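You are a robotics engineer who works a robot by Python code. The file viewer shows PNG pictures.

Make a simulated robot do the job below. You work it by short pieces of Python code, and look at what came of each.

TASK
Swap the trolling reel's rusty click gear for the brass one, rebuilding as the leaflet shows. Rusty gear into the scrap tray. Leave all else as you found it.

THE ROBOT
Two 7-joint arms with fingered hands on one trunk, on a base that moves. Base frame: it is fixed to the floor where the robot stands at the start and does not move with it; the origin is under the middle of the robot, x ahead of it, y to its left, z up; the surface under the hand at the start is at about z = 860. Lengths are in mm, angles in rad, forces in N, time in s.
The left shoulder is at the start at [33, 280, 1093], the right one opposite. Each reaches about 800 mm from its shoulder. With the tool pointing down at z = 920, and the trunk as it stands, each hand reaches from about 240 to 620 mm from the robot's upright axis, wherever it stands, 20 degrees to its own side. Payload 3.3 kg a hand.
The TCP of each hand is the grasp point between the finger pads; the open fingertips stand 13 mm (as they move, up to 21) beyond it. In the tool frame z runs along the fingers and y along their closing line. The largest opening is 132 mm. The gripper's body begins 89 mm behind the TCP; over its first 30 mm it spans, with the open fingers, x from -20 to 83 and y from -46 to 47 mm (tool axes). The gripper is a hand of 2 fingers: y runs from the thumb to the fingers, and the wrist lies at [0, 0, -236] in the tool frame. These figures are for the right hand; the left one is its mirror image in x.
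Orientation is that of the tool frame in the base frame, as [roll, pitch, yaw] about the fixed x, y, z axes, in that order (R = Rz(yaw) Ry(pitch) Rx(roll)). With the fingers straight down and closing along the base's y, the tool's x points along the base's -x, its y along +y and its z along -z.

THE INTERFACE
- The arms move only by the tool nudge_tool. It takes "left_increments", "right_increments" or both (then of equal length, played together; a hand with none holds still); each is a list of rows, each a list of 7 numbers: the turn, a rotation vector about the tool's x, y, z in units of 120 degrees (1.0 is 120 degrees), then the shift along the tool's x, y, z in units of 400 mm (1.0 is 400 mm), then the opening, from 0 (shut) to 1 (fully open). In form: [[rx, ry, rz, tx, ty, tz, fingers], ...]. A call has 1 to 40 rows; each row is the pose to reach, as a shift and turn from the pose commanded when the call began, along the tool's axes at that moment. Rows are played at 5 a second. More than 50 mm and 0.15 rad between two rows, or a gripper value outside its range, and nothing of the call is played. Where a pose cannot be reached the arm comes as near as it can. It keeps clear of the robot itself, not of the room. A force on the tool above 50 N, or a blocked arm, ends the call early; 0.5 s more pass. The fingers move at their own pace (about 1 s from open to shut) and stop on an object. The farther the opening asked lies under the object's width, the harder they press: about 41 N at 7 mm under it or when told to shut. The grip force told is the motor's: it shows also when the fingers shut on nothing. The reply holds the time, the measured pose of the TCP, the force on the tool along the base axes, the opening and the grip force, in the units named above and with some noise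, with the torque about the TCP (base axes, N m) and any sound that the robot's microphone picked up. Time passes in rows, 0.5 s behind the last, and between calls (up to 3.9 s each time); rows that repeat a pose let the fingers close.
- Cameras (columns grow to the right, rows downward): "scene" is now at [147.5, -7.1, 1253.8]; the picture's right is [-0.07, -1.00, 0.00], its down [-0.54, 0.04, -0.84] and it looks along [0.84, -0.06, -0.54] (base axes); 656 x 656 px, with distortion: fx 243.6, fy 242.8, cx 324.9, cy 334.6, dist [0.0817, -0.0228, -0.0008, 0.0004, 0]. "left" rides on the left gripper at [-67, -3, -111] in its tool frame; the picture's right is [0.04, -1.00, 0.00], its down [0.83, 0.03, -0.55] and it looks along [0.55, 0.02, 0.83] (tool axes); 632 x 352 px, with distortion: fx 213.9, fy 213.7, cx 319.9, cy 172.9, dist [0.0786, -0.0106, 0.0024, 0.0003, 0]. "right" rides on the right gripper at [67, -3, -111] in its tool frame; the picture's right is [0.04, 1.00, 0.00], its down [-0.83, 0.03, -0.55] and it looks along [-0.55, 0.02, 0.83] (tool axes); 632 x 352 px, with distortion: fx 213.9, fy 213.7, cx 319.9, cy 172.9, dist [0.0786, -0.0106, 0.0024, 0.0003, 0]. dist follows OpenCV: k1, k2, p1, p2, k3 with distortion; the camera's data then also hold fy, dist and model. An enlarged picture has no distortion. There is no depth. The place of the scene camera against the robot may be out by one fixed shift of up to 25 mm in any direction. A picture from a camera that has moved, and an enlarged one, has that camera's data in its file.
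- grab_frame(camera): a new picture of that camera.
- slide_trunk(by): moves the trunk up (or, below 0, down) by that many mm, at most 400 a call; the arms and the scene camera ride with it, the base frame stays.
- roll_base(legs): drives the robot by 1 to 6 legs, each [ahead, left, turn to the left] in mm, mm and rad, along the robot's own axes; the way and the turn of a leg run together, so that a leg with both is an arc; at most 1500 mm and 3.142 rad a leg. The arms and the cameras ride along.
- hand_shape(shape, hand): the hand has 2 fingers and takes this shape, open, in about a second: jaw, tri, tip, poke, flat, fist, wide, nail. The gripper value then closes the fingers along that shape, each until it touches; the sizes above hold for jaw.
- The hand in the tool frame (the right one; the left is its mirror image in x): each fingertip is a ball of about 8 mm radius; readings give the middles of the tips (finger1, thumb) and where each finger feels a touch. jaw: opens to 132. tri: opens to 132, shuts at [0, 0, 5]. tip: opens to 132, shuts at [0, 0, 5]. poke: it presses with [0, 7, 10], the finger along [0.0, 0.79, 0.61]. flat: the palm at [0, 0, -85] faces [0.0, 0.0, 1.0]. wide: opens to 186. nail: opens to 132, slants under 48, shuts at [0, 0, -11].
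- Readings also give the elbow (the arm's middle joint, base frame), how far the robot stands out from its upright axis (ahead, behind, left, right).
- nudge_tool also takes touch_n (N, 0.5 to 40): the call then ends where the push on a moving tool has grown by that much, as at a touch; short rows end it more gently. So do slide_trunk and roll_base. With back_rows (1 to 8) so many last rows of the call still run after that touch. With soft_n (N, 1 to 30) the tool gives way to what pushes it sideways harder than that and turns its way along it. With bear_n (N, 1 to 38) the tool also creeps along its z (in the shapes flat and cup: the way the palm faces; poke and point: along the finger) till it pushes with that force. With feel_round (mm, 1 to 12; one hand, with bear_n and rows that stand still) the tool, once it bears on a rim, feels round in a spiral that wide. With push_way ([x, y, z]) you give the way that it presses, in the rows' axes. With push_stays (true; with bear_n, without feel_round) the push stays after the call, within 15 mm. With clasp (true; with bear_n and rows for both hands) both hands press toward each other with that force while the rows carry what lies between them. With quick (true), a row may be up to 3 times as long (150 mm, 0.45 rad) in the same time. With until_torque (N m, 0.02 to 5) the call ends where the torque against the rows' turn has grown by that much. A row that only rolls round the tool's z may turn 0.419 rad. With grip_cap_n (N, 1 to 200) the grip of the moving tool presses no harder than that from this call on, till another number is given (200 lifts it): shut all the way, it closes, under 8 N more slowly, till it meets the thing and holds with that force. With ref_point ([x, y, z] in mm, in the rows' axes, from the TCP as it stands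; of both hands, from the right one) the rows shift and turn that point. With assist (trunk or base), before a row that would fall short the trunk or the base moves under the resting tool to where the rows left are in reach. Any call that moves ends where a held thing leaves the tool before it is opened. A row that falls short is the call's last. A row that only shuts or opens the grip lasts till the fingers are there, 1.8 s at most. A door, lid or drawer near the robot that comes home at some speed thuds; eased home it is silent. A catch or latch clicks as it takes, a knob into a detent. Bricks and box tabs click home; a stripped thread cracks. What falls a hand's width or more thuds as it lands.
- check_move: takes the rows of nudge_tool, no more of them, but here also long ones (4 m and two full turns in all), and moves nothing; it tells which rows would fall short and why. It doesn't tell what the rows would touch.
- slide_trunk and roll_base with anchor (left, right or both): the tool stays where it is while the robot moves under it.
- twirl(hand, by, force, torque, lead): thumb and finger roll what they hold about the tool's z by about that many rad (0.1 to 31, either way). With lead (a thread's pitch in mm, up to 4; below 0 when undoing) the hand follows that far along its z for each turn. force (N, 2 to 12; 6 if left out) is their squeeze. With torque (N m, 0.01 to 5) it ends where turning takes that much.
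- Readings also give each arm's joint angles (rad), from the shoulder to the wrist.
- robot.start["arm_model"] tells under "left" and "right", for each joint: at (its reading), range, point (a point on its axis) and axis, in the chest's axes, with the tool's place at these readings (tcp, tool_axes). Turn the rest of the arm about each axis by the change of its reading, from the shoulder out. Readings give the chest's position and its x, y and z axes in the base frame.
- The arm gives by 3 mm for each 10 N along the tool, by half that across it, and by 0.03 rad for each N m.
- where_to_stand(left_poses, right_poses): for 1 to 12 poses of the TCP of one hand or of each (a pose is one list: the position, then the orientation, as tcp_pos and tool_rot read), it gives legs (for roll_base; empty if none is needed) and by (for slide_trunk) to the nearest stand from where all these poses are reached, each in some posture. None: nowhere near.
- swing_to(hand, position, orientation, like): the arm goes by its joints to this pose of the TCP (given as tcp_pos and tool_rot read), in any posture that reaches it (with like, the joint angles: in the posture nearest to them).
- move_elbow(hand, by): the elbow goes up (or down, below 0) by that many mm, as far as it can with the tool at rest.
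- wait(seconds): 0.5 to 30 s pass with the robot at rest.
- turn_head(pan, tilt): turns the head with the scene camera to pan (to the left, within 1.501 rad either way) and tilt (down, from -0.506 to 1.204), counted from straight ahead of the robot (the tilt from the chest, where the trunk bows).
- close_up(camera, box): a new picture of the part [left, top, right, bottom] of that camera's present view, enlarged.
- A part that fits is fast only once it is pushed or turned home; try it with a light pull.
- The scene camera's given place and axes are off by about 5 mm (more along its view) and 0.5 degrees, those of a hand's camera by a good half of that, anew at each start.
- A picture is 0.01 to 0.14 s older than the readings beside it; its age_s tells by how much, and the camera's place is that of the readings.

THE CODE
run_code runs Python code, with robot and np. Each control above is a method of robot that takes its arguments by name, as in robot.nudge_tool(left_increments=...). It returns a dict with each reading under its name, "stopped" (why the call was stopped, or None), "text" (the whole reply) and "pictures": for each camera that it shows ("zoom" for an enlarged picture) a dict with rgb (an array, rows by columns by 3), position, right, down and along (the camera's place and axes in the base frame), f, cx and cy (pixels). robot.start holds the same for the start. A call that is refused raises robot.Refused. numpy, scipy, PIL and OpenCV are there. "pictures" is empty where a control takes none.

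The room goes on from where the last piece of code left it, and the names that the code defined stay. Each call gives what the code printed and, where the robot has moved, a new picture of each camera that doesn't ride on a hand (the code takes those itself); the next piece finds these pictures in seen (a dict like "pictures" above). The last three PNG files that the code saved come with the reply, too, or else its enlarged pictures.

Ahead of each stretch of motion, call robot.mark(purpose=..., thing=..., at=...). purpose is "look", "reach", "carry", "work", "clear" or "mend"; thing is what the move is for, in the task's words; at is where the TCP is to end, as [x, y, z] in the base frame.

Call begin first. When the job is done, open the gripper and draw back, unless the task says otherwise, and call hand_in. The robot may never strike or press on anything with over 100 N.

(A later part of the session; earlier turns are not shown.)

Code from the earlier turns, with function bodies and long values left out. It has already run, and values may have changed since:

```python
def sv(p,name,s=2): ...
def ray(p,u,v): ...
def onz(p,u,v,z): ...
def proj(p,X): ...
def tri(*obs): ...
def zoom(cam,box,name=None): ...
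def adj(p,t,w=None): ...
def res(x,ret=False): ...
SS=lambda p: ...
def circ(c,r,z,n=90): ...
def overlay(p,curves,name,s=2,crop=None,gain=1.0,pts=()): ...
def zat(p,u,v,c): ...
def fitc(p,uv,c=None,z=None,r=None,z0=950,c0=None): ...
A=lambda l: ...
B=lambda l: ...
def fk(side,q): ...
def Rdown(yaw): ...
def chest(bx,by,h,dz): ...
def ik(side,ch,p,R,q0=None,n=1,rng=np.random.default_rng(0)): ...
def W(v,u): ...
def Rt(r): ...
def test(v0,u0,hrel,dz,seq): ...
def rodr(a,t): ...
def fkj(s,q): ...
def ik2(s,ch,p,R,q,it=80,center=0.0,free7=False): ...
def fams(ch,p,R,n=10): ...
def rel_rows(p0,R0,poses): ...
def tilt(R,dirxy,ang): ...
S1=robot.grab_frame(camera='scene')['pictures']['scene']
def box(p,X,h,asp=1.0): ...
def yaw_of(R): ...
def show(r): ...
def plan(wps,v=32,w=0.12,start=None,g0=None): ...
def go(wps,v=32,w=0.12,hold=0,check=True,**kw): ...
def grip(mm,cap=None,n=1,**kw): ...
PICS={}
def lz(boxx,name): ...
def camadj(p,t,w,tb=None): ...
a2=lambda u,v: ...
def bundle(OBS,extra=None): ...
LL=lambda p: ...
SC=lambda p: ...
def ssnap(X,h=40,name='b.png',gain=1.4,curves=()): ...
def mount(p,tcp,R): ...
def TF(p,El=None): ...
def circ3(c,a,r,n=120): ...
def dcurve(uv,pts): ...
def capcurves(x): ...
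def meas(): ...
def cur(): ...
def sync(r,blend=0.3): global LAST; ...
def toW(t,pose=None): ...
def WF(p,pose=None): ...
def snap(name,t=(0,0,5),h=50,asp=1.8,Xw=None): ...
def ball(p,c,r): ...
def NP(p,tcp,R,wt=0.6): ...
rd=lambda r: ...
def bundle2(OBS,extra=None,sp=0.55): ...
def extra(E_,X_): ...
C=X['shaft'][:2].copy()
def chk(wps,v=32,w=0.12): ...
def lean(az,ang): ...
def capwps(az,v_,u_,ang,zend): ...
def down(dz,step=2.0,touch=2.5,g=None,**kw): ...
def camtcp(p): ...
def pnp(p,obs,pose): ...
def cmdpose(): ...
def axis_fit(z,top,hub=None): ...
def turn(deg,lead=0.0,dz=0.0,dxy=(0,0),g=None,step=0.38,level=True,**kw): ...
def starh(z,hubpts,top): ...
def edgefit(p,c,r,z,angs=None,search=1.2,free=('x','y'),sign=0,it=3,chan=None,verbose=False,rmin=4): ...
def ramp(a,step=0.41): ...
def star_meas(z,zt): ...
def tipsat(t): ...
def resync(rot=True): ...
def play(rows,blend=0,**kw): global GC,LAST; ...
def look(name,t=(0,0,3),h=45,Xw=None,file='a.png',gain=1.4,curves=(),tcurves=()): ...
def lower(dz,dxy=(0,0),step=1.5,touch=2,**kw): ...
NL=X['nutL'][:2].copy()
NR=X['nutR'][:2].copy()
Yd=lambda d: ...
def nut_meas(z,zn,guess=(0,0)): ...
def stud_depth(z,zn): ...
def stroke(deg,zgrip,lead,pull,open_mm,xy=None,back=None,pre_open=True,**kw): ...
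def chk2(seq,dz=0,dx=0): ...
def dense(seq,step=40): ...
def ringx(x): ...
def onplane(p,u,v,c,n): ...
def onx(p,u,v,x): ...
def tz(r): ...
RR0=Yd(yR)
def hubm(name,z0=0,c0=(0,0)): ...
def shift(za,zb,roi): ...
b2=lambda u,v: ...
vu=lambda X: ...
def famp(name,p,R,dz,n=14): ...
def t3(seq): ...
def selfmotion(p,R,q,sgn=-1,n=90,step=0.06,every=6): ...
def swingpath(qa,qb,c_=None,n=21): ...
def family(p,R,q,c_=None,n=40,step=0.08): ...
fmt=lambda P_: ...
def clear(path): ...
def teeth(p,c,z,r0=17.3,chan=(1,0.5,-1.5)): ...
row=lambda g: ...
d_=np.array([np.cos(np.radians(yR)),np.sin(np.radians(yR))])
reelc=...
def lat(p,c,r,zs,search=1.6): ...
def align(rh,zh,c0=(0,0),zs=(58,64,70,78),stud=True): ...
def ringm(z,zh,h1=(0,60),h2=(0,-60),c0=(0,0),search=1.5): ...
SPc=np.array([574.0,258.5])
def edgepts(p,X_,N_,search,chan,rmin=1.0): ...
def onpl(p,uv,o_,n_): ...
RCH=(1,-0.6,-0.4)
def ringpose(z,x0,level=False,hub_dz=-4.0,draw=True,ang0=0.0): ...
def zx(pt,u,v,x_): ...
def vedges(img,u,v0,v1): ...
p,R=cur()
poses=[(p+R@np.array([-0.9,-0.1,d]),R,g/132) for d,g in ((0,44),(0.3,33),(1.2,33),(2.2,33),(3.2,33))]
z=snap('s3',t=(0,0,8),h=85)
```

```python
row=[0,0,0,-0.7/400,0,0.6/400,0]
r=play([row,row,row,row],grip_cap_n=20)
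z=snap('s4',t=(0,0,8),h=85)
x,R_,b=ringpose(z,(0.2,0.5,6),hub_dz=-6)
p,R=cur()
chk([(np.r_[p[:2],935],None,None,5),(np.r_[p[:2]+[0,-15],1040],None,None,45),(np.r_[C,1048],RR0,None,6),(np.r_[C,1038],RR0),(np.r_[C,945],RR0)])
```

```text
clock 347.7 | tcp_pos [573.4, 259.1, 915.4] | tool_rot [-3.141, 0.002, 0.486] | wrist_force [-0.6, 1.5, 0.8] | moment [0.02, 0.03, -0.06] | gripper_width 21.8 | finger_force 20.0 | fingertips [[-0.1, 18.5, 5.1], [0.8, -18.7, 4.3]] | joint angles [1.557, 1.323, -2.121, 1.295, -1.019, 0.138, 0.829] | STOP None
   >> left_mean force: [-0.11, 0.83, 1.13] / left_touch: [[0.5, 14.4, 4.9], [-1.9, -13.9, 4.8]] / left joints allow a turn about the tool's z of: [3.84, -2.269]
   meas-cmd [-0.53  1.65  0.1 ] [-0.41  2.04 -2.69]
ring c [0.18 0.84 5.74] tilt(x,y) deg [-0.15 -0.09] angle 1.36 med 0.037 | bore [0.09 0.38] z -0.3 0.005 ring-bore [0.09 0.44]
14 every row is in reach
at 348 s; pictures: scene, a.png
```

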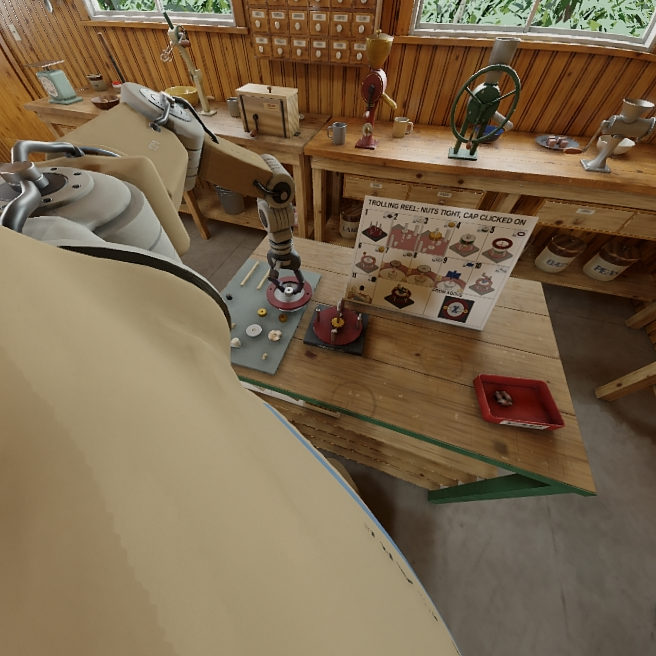

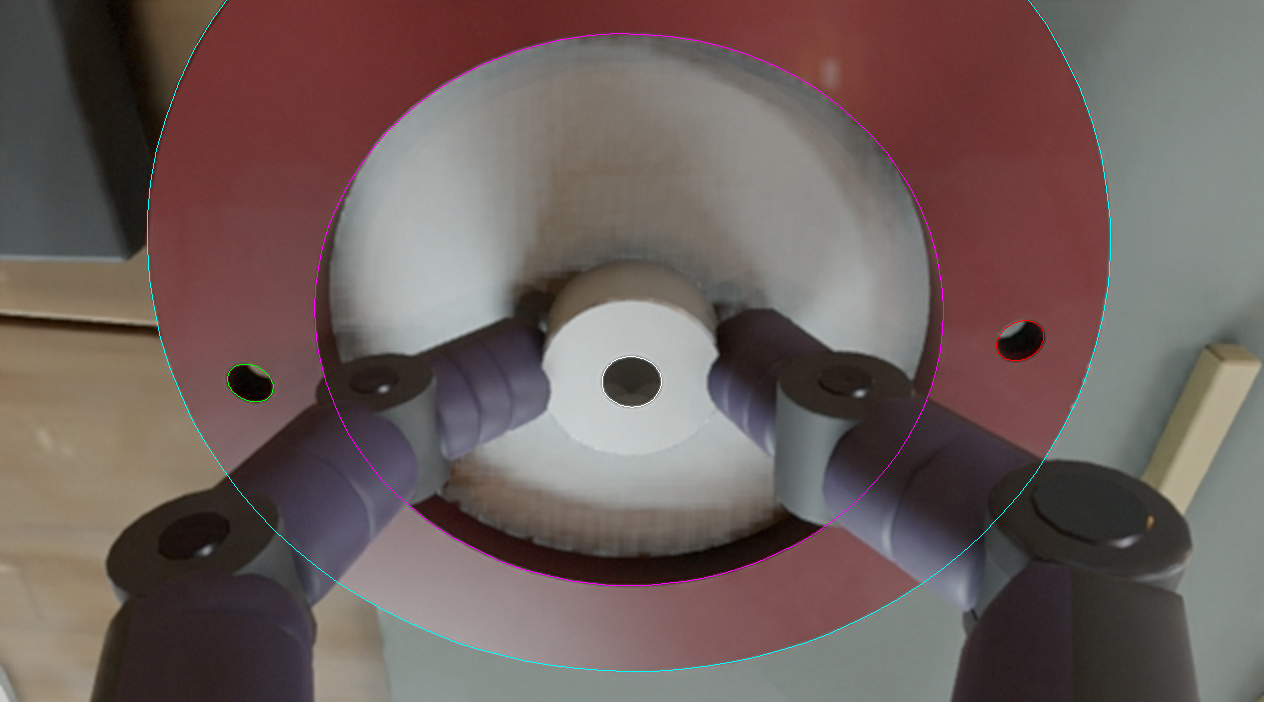

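```python
def linefit(pt,A_,B_,search=2.0,n=24,rmin=2):
    A_,B_=np.array(A_,float),np.array(B_,float);d=(B_-A_)/np.linalg.norm(B_-A_);nn=np.array([-d[1],d[0],0])
    X_=A_+(B_-A_)*np.linspace(0,1,n)[:,None];uv=edgepts(pt,X_,np.tile(nn,(n,1)),search,None,rmin)
    P_=np.array([onz(pt,u,v,A_[2]) for u,v in uv]);return P_
CORN=[]
for nm,cs_ in (('al',[(143,104),(1100,199)]),('b3',[(161,113),(1102,204)]),('g2',[(23,163),(1230,241)])):
    zz=PICS[nm];pt=TF(zz);zp_=zz['act'][2]-891
    pl=edgefit(pt,(0,0),72,zp_,angs=list(range(60,115,2))+list(range(245,300,2))+list(range(20,40,2)),search=3,free=('x','y','r'),chan=RCH,rmin=1)
    ws=edgefit(pt,pl[0][:2],11,zp_-1.5,angs=list(range(50,311,5)),search=2,free=('x','y','r'))
    cc=[onz(pt,*a2(*q),zp_+11)[:2] for q in cs_]
    Rw=zz['R'][:2,:2];rel=[Rw@(c-pl[0][:2]) for c in cc]
    loc=[np.array([q@d_,q@np.array([-d_[1],d_[0]])]) for q in rel]
    print(nm,pl,ws[0],loc)
```

```text
al (array([ -1.34,   1.04,  71.09, 109.17]), 0.038, 56) [ -0.97   0.53  10.93 107.67] [array([-73.53, -83.14]), array([73.84, 82.94])]
b3 (array([ -0.11,  -1.18,  71.62, 114.89]), 0.034, 57) [  0.22  -1.73  11.09 113.39] [array([-73.78, -83.95]), array([74.01, 83.51])]
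g2 (array([-0.05,  0.15, 71.04, 66.65]), 0.058, 62) [ 0.39 -0.34 10.98 65.15] [array([-73.89, -82.53]), array([73.9 , 83.11])]
at 348 s; pictures: none, as the robot has not moved
```

```python
robot.mark(purpose='carry',thing='spool and red ring, onto shaft and studs',at=[*map(float,C),950.0])
p,R=cur();RH=Yd(21.3);tg=C+[0.5,0.3]
r=go([(np.r_[p[:2],925],None,None,4),(np.r_[p[:2]+[0,-10],1048],None,None,45),(np.r_[tg,1053],RH,None,8),(np.r_[tg,1042],RH)],v=[10,30,32,9])
def hoverm():
    z=snap('s5',t=(0,0,8),h=85)
    x,R_,b=ringpose(z,RPX[:3],hub_dz=-6,ang0=np.degrees(RPX[5]),draw=False)
    p,R=cur();act=(camtcp(z)[0]+meas()[0])/2
    zc=zoom('left',[150,0,490,150]);pt=TF(zc);Rm=meas()[1]
    n_=np.array([-d_[1],d_[0]]);sq=np.array([np.r_[C+a*73.9*d_+b_*83.2*n_,880] for a,b_ in((1,1),(-1,1),(-1,-1),(1,-1))])
    overlay(pt,[(np.concatenate([np.linspace(sq[i],sq[i+1],20) for i in range(3)])-act)@Rm],'a.png',gain=1.8)
    return x,R_,b,act,zc
RPX=np.array([0.3,0.8,7,0,0,np.radians(3.5)])
x,R_,b,act,zc=hoverm();RPX=x;print(act)
zs=zoom('scene',box(SC(S1),np.r_[C,985],48));overlay(SC(zs),[],'b.png',gain=1.6)
```

```text
clock 350.8 | tcp_pos [575.6, 68.0, 1042.3] | tool_rot [3.138, -0.001, 0.374] | wrist_force [0.6, 0.0, -6.4] | moment [0.02, -0.03, 0.01] | gripper_width 21.7 | finger_force 19.8 | fingertips [[-0.1, 18.5, 5.1], [0.0, -17.6, 4.1]] | joint angles [2.032, 1.058, -2.189, 1.85, -1.302, 0.147, 1.447] | STOP None
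   >> left_touch: [[1.3, 13.5, 4.6], [-1.2, -13.8, 4.2]] / left joints allow a turn about the tool's z of: [4.363, -1.571]
   meas-cmd [-0.74  1.57  0.3 ] [-2.98 -2.24  2.24]
ring c [0.44 1.06 7.  ] tilt(x,y) deg [0.46 1.27] angle 5.06 med 0.040 | bore [0.21 0.74] z 1.0 0.028 ring-bore [0.06 0.38]
[ 575.68   67.04 1042.61]
at 351 s; pictures: scene, a.png, b.png
```

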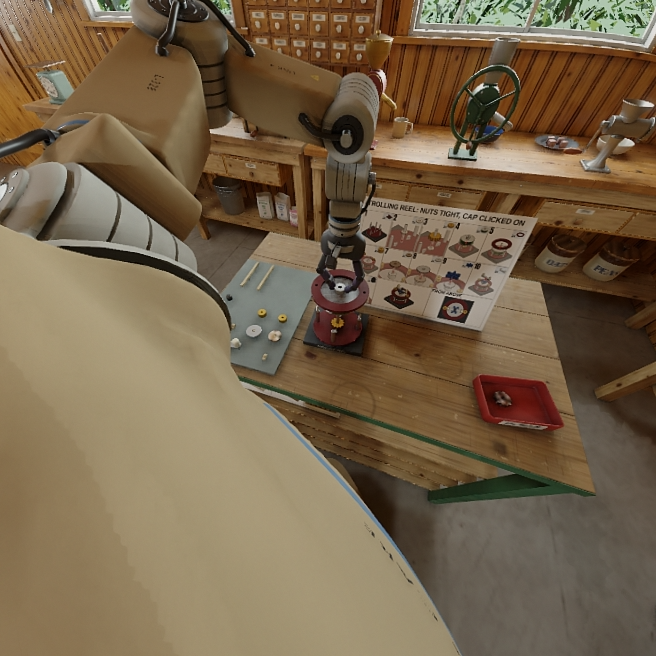

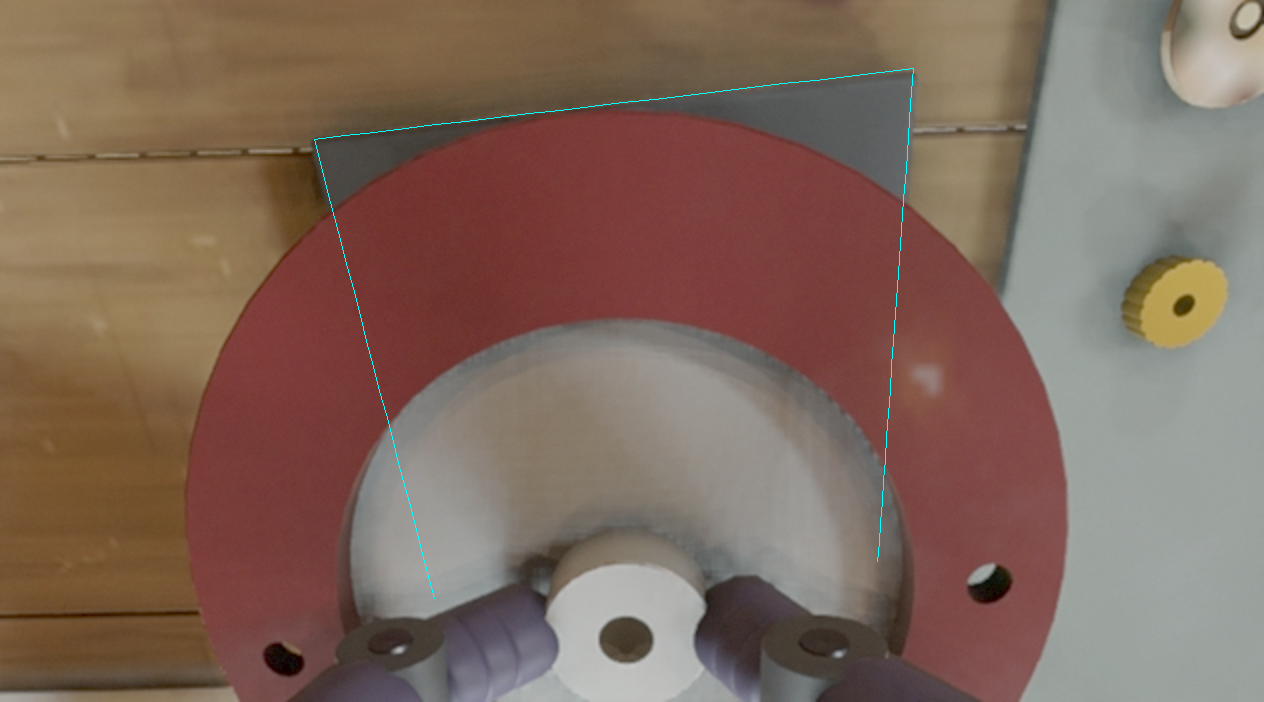

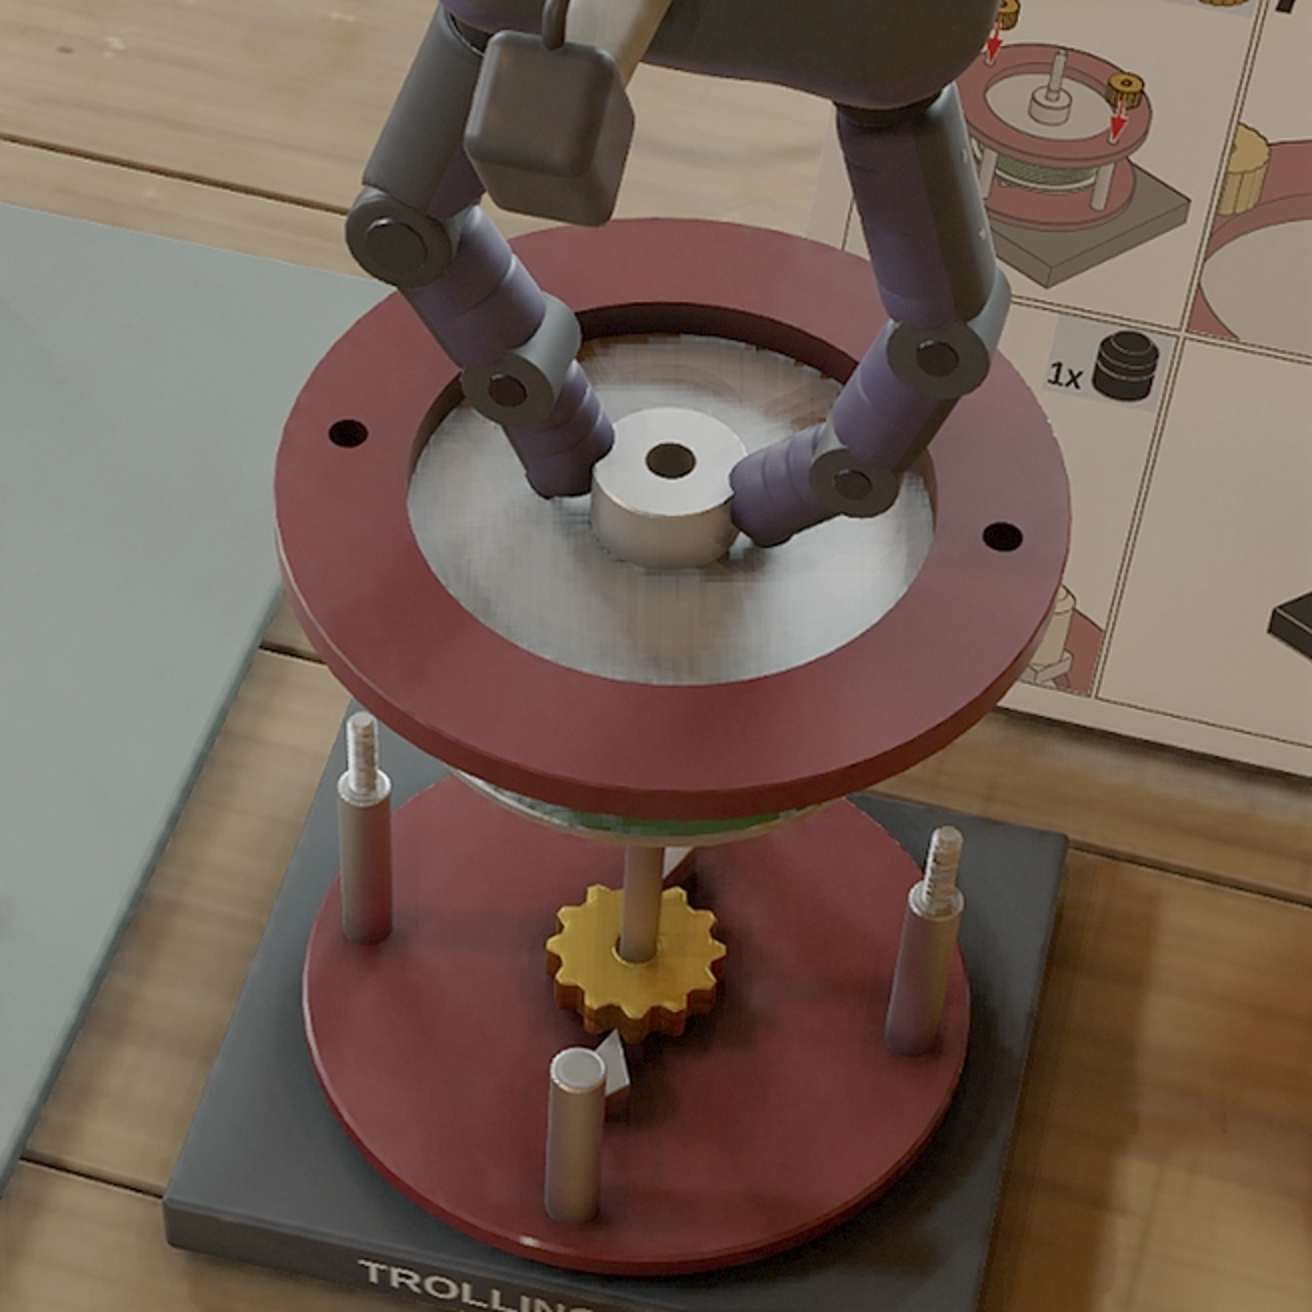

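```python
n_=np.array([-d_[1],d_[0]])
def standloc(zc,act):
    pt=TF(zc);Rm=meas()[1];Wp=lambda a,b_:np.r_[C+a*d_+b_*n_,880]
    res=[]
    for (a0,b0),(a1,b1) in (((-73.9,-80),(-73.9,-50)),((-73.9,40),(-73.9,80)),((-71,-83.2),(-58,-83.2)),((-71,83.2),(-42,83.2))):
        A_,B_=Wp(a0,b0),Wp(a1,b1);X_=A_+(B_-A_)*np.linspace(0,1,14)[:,None];dd=(B_-A_)/np.linalg.norm(B_-A_);nn=np.array([-dd[1],dd[0],0])
        uv=edgepts(pt,(X_-act)@Rm,np.tile(nn@Rm,(14,1)),2.5,(1,0,-1),0.8)
        P_=onpl(pt,uv,Rm.T@(np.r_[C,880]-act),Rm.T@[0,0,1])@Rm.T+act
        res.append((np.median((P_[:,:2]-C)@d_),np.median((P_[:,:2]-C)@n_)))
    res=np.array(res);da=(res[0,0]+res[1,0])/2+73.9;db=(res[2,1]+res[3,1])/2
    print('edges',res.T,'offset',da,db,'halfwidth',(res[3,1]-res[2,1])/2)
    return act-np.r_[da*d_+db*n_,0]
act2=standloc(zc,act);Rm=meas()[1]
bot=b+R_[:,2]*47.7;botw=act2+Rm@bot;topw=act2+Rm@b
print('hand: bore bottom - C',botw[:2]-C,botw[2],'top - C',topw[:2]-C)
ps=SC(zs)
sL=edgefit(ps,NL,2.0,957.1,search=1.5,free=('x','y'));sR=edgefit(ps,NR,2.0,957.1,search=1.5,free=('x','y'))
print('studs',sL[0][:2]-NL,sR[0][:2]-NR, 'by eye',onz(ps,*b2(362,719),957.1)[:2]-NL,onz(ps,*b2(948,833),957.1)[:2]-NR)
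n2,o2=lat(ps,C,4,[912,918,924]);print('shaft lat',o2[:,1])
bb=edgefit(ps,topw[:2],4.45,topw[2],search=2.5,free=('x','y'));print('scene bore top - C',bb[0][:2]-C,(bb[0][:2]-C)@n2)
rc=act2+Rm@x[:3];nw=Rm@R_[:,2]
for q in ((348,433),(1002,537)):
    print('hole',onpl(ps,[b2(*q)],rc,nw)[0])
print('ring yaw',np.degrees(yaw_of(Rm))+np.degrees(x[5]))
```

```text
edges [[-73.86 -73.32 -64.5  -56.5 ]
 [-65.    60.   -84.7   84.37]] offset 0.31249999999992895 -0.16666666666669272 halfwidth 84.53333333333339
hand: bore bottom - C [0.91 0.92] 993.9244314273486 top - C [-0.04  0.32]
studs [0.55 0.8 ] [0.18 0.52] by eye [0.37 0.68] [0.15 0.56]
shaft lat [0.18 0.27 0.57]
scene bore top - C [0.09 1.77] 1.424482774630271
hole [ 549.52  121.51 1035.78]
hole [ 603.24   13.69 1035.49]
ring yaw 26.491170155607765
at 351 s; pictures: none, as the robot has not moved
```

```python
p,R=cur();dxy=np.array([-0.75,-1.25])
poses=[(p+np.r_[dxy,-d],Yd(21.3-a),0) for d,a in ((2.5,0.5),(5,1.0),(7.5,1.5),(10,2),(13.5,2.5),(17,3))]
r=play(rel_rows(p,R,poses),touch_n=3.5)
RPX[5]+=np.radians(1.2)
x,R_,b,act,zc=hoverm();RPX=x;act2=standloc(zc,act);Rm=meas()[1]
print('top',(act2+Rm@b)[:2]-C,'bottom',(act2+Rm@(b+R_[:,2]*47.7))-np.r_[C,0],'ring yaw',np.degrees(yaw_of(Rm))+np.degrees(x[5]))
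```

```text
clock 352.4 | tcp_pos [574.3, 65.3, 1025.0] | tool_rot [-3.14, 0.003, 0.319] | wrist_force [-0.1, -0.1, -7.0] | moment [0.01, -0.02, 0.0] | gripper_width 20.8 | finger_force 20.0 | fingertips [[-0.1, 18.5, 5.1], [0.0, -17.6, 4.1]] | joint angles [1.981, 1.049, -2.196, 1.841, -1.26, 0.117, 1.393] | STOP None
   >> left_touch: [[1.3, 12.2, 4.0], [-1.3, -13.2, 4.5]] / left joints allow a turn about the tool's z of: [4.363, -1.571]
   meas-cmd [-1.29  0.12  0.  ] [ 0.57  3.35 -0.4 ]
ring c [0.56 1.   7.23] tilt(x,y) deg [0.66 2.93] angle 5.27 med 0.044 | bore [0.19 0.69] z 1.2 0.053 ring-bore [0.04 0.38]
edges [[-73.73 -73.32 -64.5  -56.5 ]
 [-65.    60.   -83.87  84.78]] offset 0.3750000000000284 0.4583333333333215 halfwidth 84.32500000000002
top [-1.07 -1.61] bottom [  0.91  -0.3  975.86] ring yaw 23.549468365597356
at 352 s; pictures: scene, a.png
```

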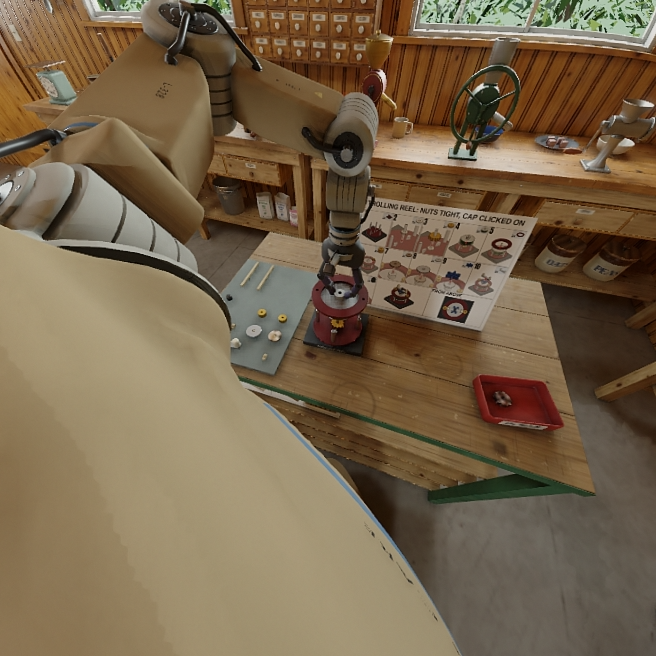

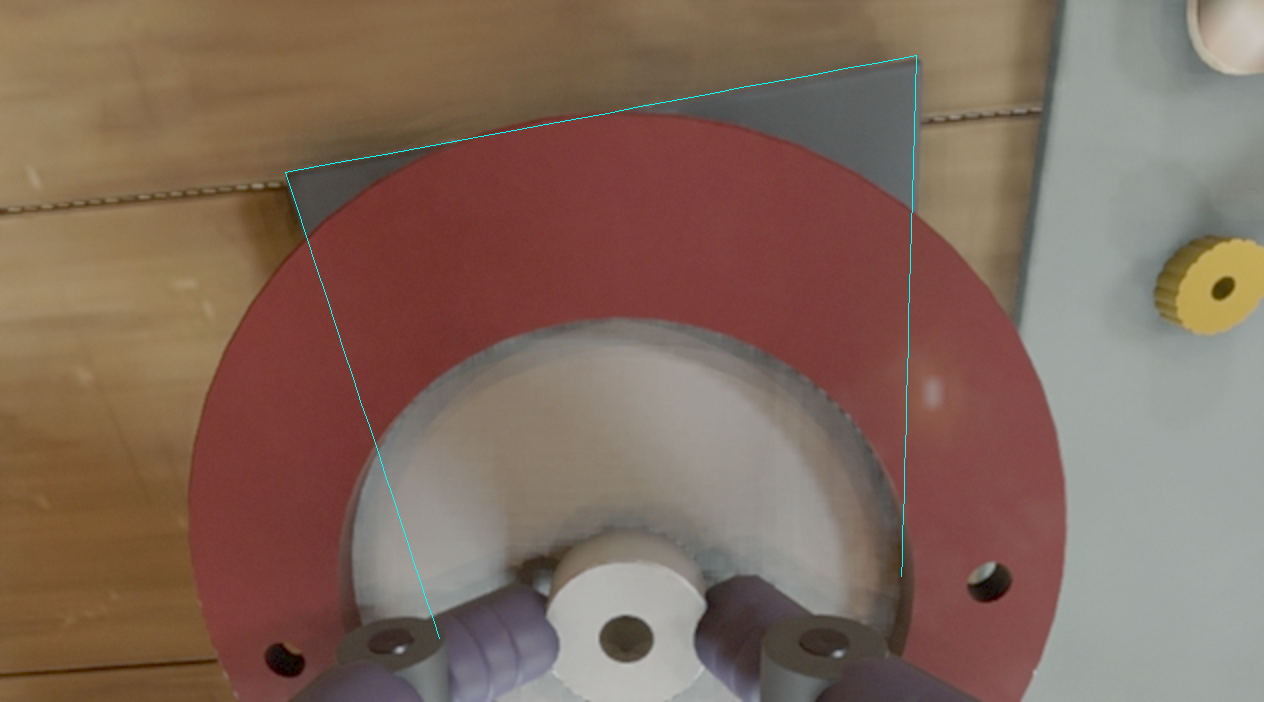

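```python
p,R=cur();dxy=np.array([1.2,1.5])
poses=[(p+np.r_[dxy*min(1,(i+1)/2),-d],Yd(18.3+1.05*min(1,(i+1)/3)),0) for i,d in enumerate((3,9,18,28,37,44,48))]
r=play(rel_rows(p,R,poses))
RPX[3:5]=0.005
x,R_,b,act,zc=hoverm();RPX=x;act2=standloc(zc,act);Rm=meas()[1]
print('top',(act2+Rm@b)[:2]-C,'ring',(act2+Rm@x[:3])-np.r_[C,0],'ring yaw',np.degrees(yaw_of(Rm))+np.degrees(x[5]))
z=look('s6',t=(0,0,8),h=85,curves=reelc[:3])
zs=zoom('scene',box(SC(S1),np.r_[C,955],42));overlay(SC(zs),reelc[1:3],'b.png',gain=1.8)
```

```text
clock 354.0 | tcp_pos [577.4, 66.1, 978.5] | tool_rot [-3.14, 0.005, 0.336] | wrist_force [0.4, 0.4, -6.4] | moment [-0.01, 0.0, 0.05] | gripper_width 20.6 | finger_force 19.8 | fingertips [[-0.1, 18.5, 5.1], [0.0, -17.6, 4.1]] | joint angles [1.833, 1.025, -2.208, 1.768, -1.14, 0.054, 1.374] | STOP None
   >> left_touch: [[0.4, 12.7, 5.4], [-1.8, -12.9, 3.9]] / left joints allow a turn about the tool's z of: [4.363, -1.571]
   meas-cmd [ 0.61 -0.58  1.5 ] [-0.15  5.25 -1.73]
ring c [0.38 1.07 7.26] tilt(x,y) deg [0.45 0.73] angle 5.61 med 0.039 | bore [-0.01  0.76] z 1.3 0.074 ring-bore [0.27 0.39]
edges [[-73.32 -72.82 -64.5  -56.5 ]
 [-65.    60.   -84.12  84.78]] offset 0.8333333333333144 0.3333333333333499 halfwidth 84.44999999999999
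top [ 0.74 -0.82] ring [  1.18  -0.99 970.45] ring yaw 24.86345603039613
   cam-cmd [-0.27  0.58 -0.07] cmd [576.79  66.68 977.  ]
at 354 s; pictures: scene, a.png, b.png
```

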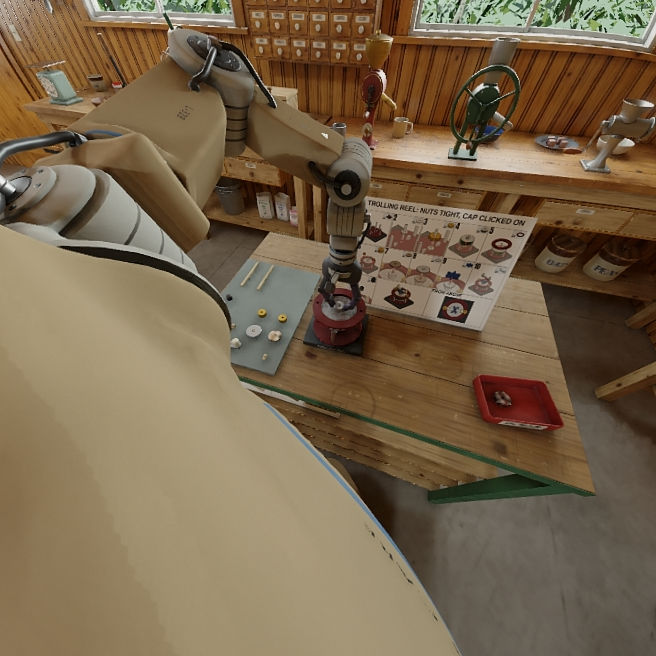

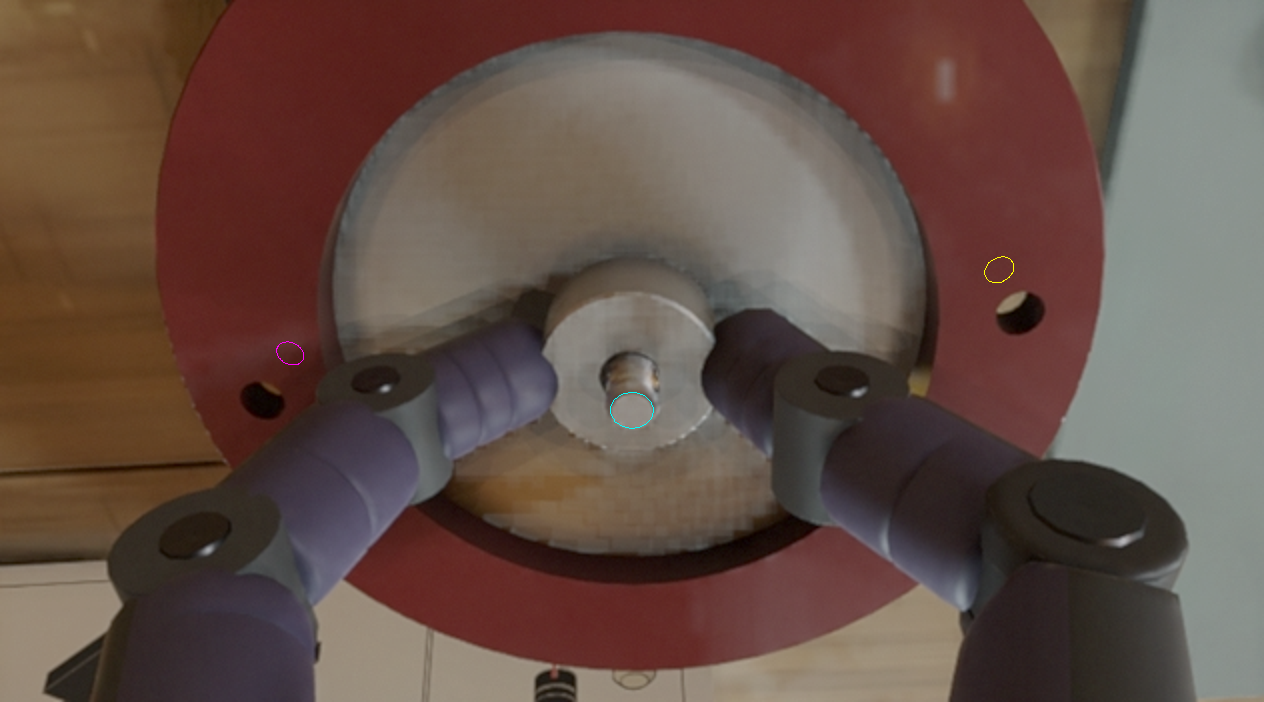

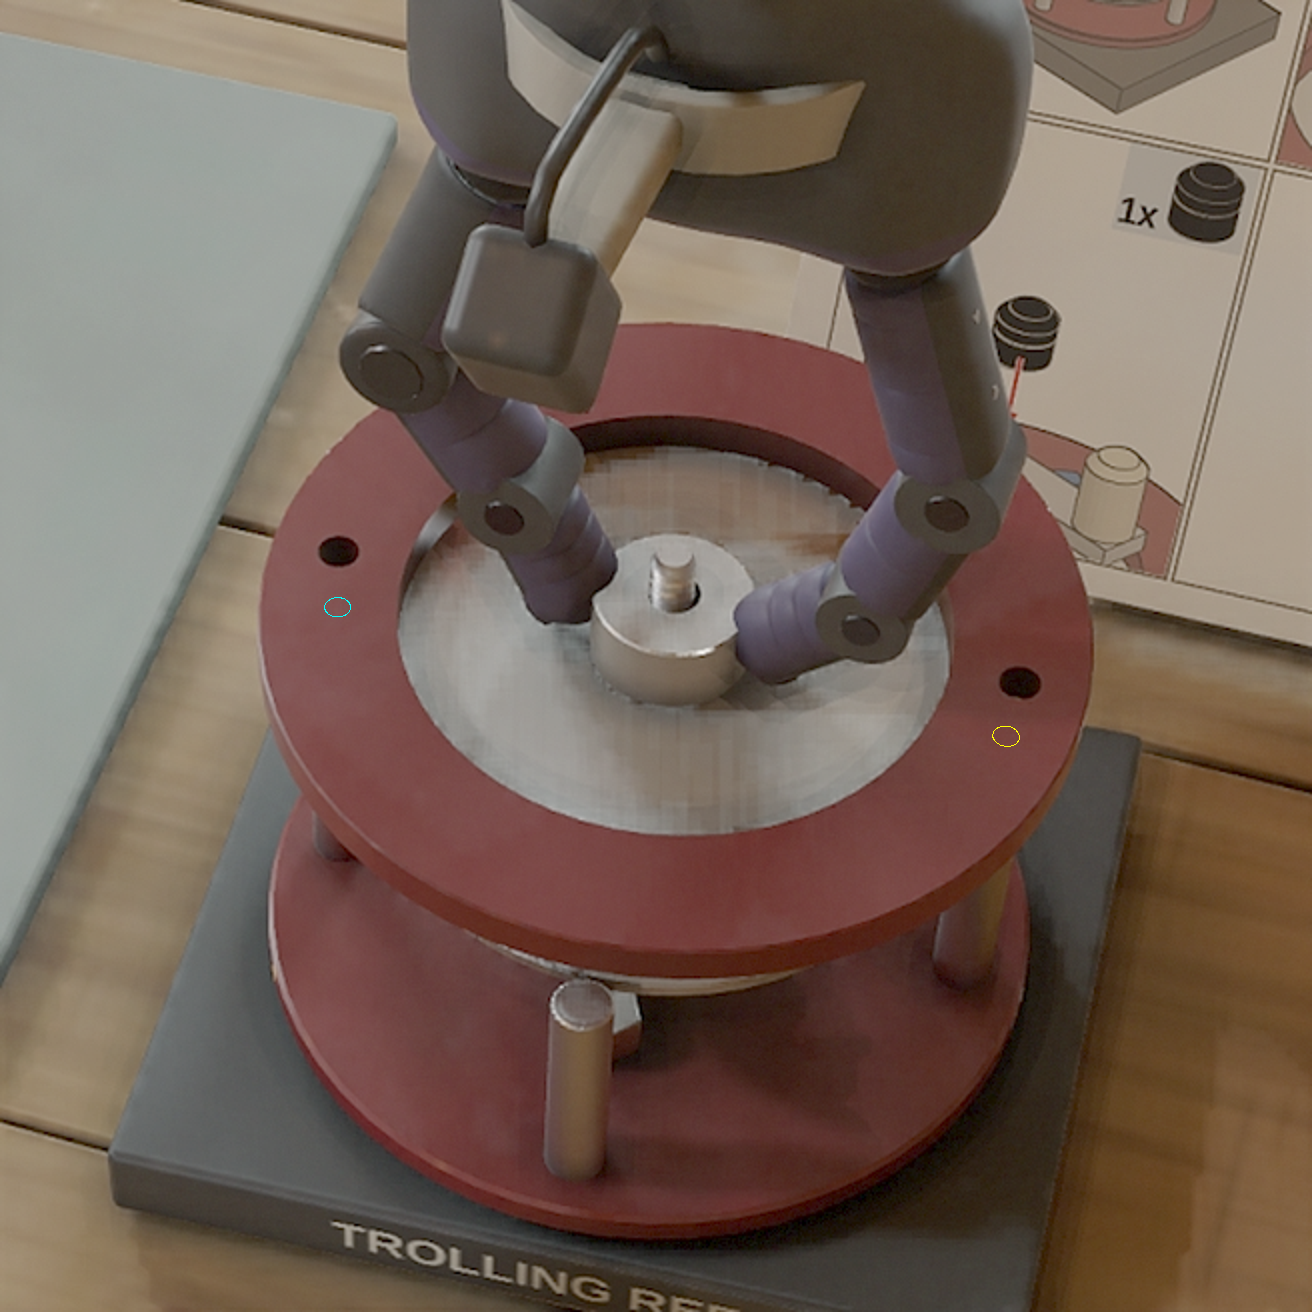

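```python
pt=TF(z);sh=edgefit(pt,(-0.5,0.2),3.0,act[2]-986.7,search=1.2,free=('x','y'));print('shaft top',sh,'ring - shaft',x[:2]-sh[0][:2])
ps=SC(zs);rc=act2+Rm@x[:3];nw=Rm@R_[:,2]
hh=[]
for q,N_ in (((338,551),NL),((1020,683),NR)):
    g=onpl(ps,[b2(*q)],rc,nw)[0];e=edgefit(ps,g[:2],3.5,g[2],search=1,free=('x','y'));hh.append(e[0][:2]);print('hole-stud',e[0][:2]-N_,g[2])
st2=edgefit(ps,C+[0.3,0.6],3.0,986.7,search=1,free=('x','y'));print('scene shaft top - C',st2[0][:2]-C,st2[1])
dd=hh[0]-hh[1];print('scene yaw of holes',np.degrees(np.arctan2(dd[1],dd[0]))-90, 'studs by scene',np.degrees(np.arctan2(*((sL[0][:2]-sR[0][:2])[::-1])))-90)
```

```text
shaft top (array([-0.37,  0.19,  3.  , -8.99]), 0.023, 90) ring - shaft [0.75 0.89]
hole-stud [0.63 0.12] 970.9808282830635
hole-stud [1.42 0.07] 969.9336881135629
scene shaft top - C [-0.11  0.61] 0.014
scene yaw of holes 24.984957864021553 studs by scene 24.436476121696842
at 354 s; pictures: none, as the robot has not moved
```

```python
p,R=cur();dxy=(R@np.array([-0.7,-0.8,0]))[:2]
poses=[(p+np.r_[dxy,-d],Yd(19.35-0.4),0) for d in (1.5,3.5,6,8.5,11.5,15)]
r=play(rel_rows(p,R,poses),touch_n=2.5)
z=snap('s7',t=(0,0,8),h=85)
x,R_,b=ringpose(z,RPX[:3],hub_dz=-6,ang0=np.degrees(RPX[5]))
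```

```text
clock 356.2 | tcp_pos [574.3, 67.3, 962.7] | tool_rot [-3.14, 0.003, 0.336] | wrist_force [1.2, -0.6, -5.0] | moment [-0.05, -0.02, 0.0] | gripper_width 20.6 | finger_force 20.8 | fingertips [[-0.1, 18.5, 5.1], [0.0, -17.6, 4.1]] | joint angles [1.789, 1.023, -2.21, 1.754, -1.103, 0.03, 1.365] | STOP stopped in row 6 (left hand): the force on the tool changed by as much as was asked; the commanded pose now lies on the row's line, as far along as the tool got
   >> left_touch: [[1.0, 13.8, 4.4], [-0.9, -13.7, 4.3]] / left joints allow a turn about the tool's z of: [4.363, -1.745] / stopped in row 6 (left hand): the force on the tool changed by as much as was asked; the commanded pose now lies on the row's line, as far along as the tool got
   resync [575.07  68.11 962.77] moved [-0.79  0.91  0.77] [0.   0.   0.19]
   meas-cmd [-0.77 -0.81 -0.07] [0.52 3.36 5.07]
ring c [1.   1.37 7.68] tilt(x,y) deg [0.75 1.42] angle 5.92 med 0.040 | bore [0.39 0.97] z 1.7 0.074 ring-bore [0.4  0.52]
at 356 s; pictures: scene, a.png
```

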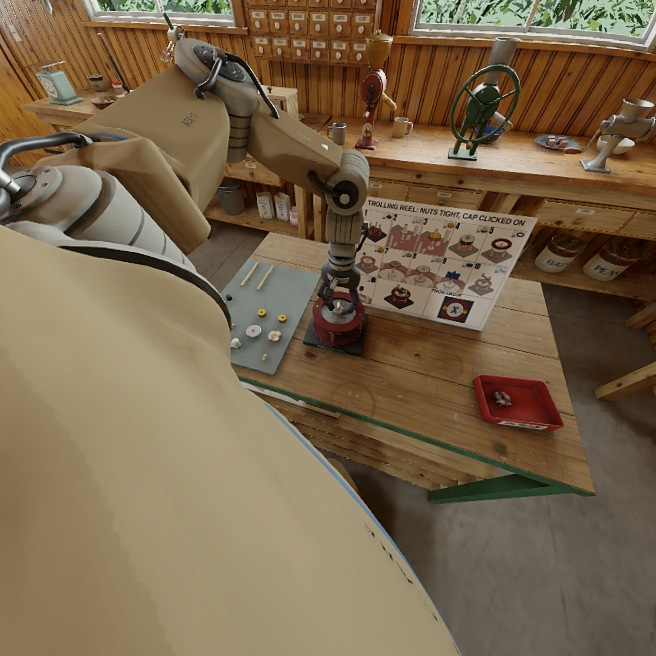

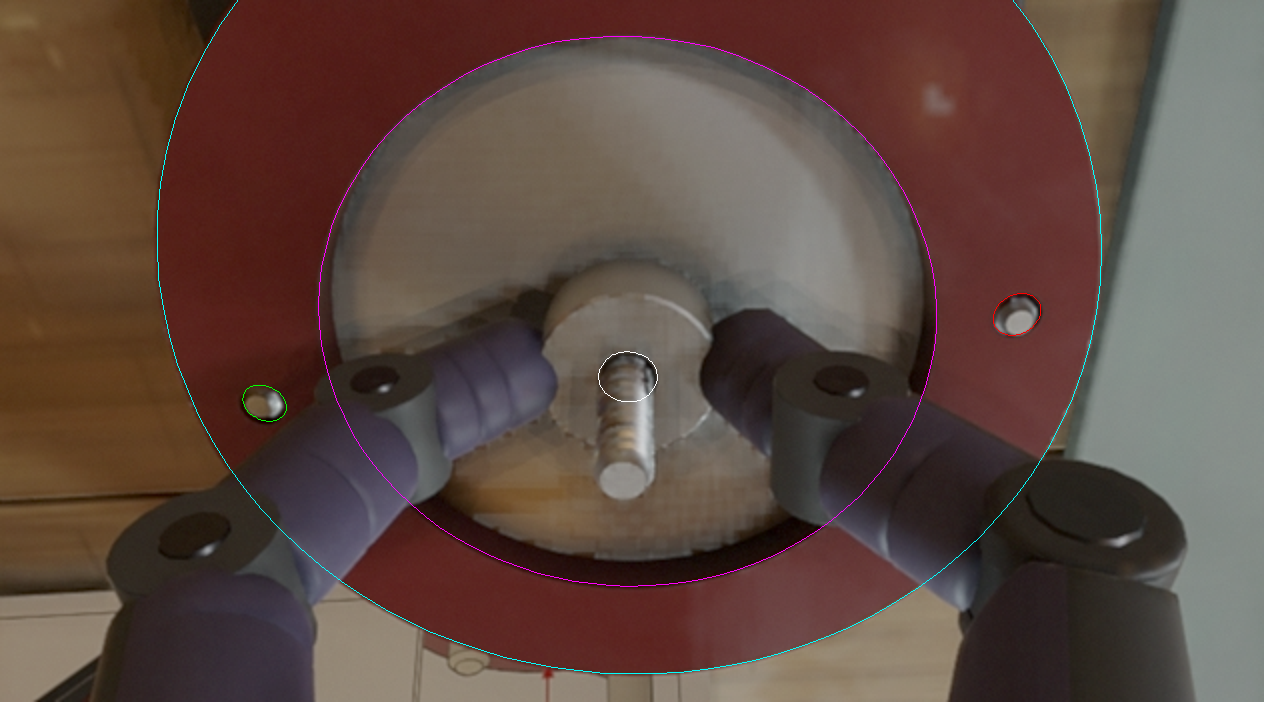

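```python
p,R=cur();dxy=(R@np.array([0.3,0.5,0]))[:2]
poses=[(p+np.r_[dxy,-d],R,0) for d in (3,6.5,9.5,11.5,13,14.2)]
r=play(rel_rows(p,R,poses),touch_n=7)
z=snap('s8',t=(0,0,8),h=85)
x,R_,b=ringpose(z,(0.5,0.8,5.5),hub_dz=-4,ang0=5.7)
```

```text
clock 357.8 | tcp_pos [575.5, 66.5, 949.7] | tool_rot [-3.14, 0.005, 0.336] | wrist_force [1.3, 0.3, -2.7] | moment [0.01, 0.01, -0.01] | gripper_width 20.6 | finger_force 20.0 | fingertips [[-0.1, 18.5, 5.1], [0.0, -17.6, 4.1]] | joint angles [1.712, 1.019, -2.161, 1.723, -1.093, 0.003, 1.344] | STOP None
   >> left_touch: [[0.9, 13.7, 4.8], [-1.1, -13.2, 4.0]] / left joints allow a turn about the tool's z of: [4.363, -1.745]
   meas-cmd [-0.01 -1.23  1.13] [-0.13  5.25  5.07]
ring c [1.11 1.02 5.15] tilt(x,y) deg [0.05 0.19] angle 5.85 med 0.045 | bore [0.36 0.82] z 1.1 0.079 ring-bore [0.71 0.28]
at 358 s; pictures: scene, a.png
```

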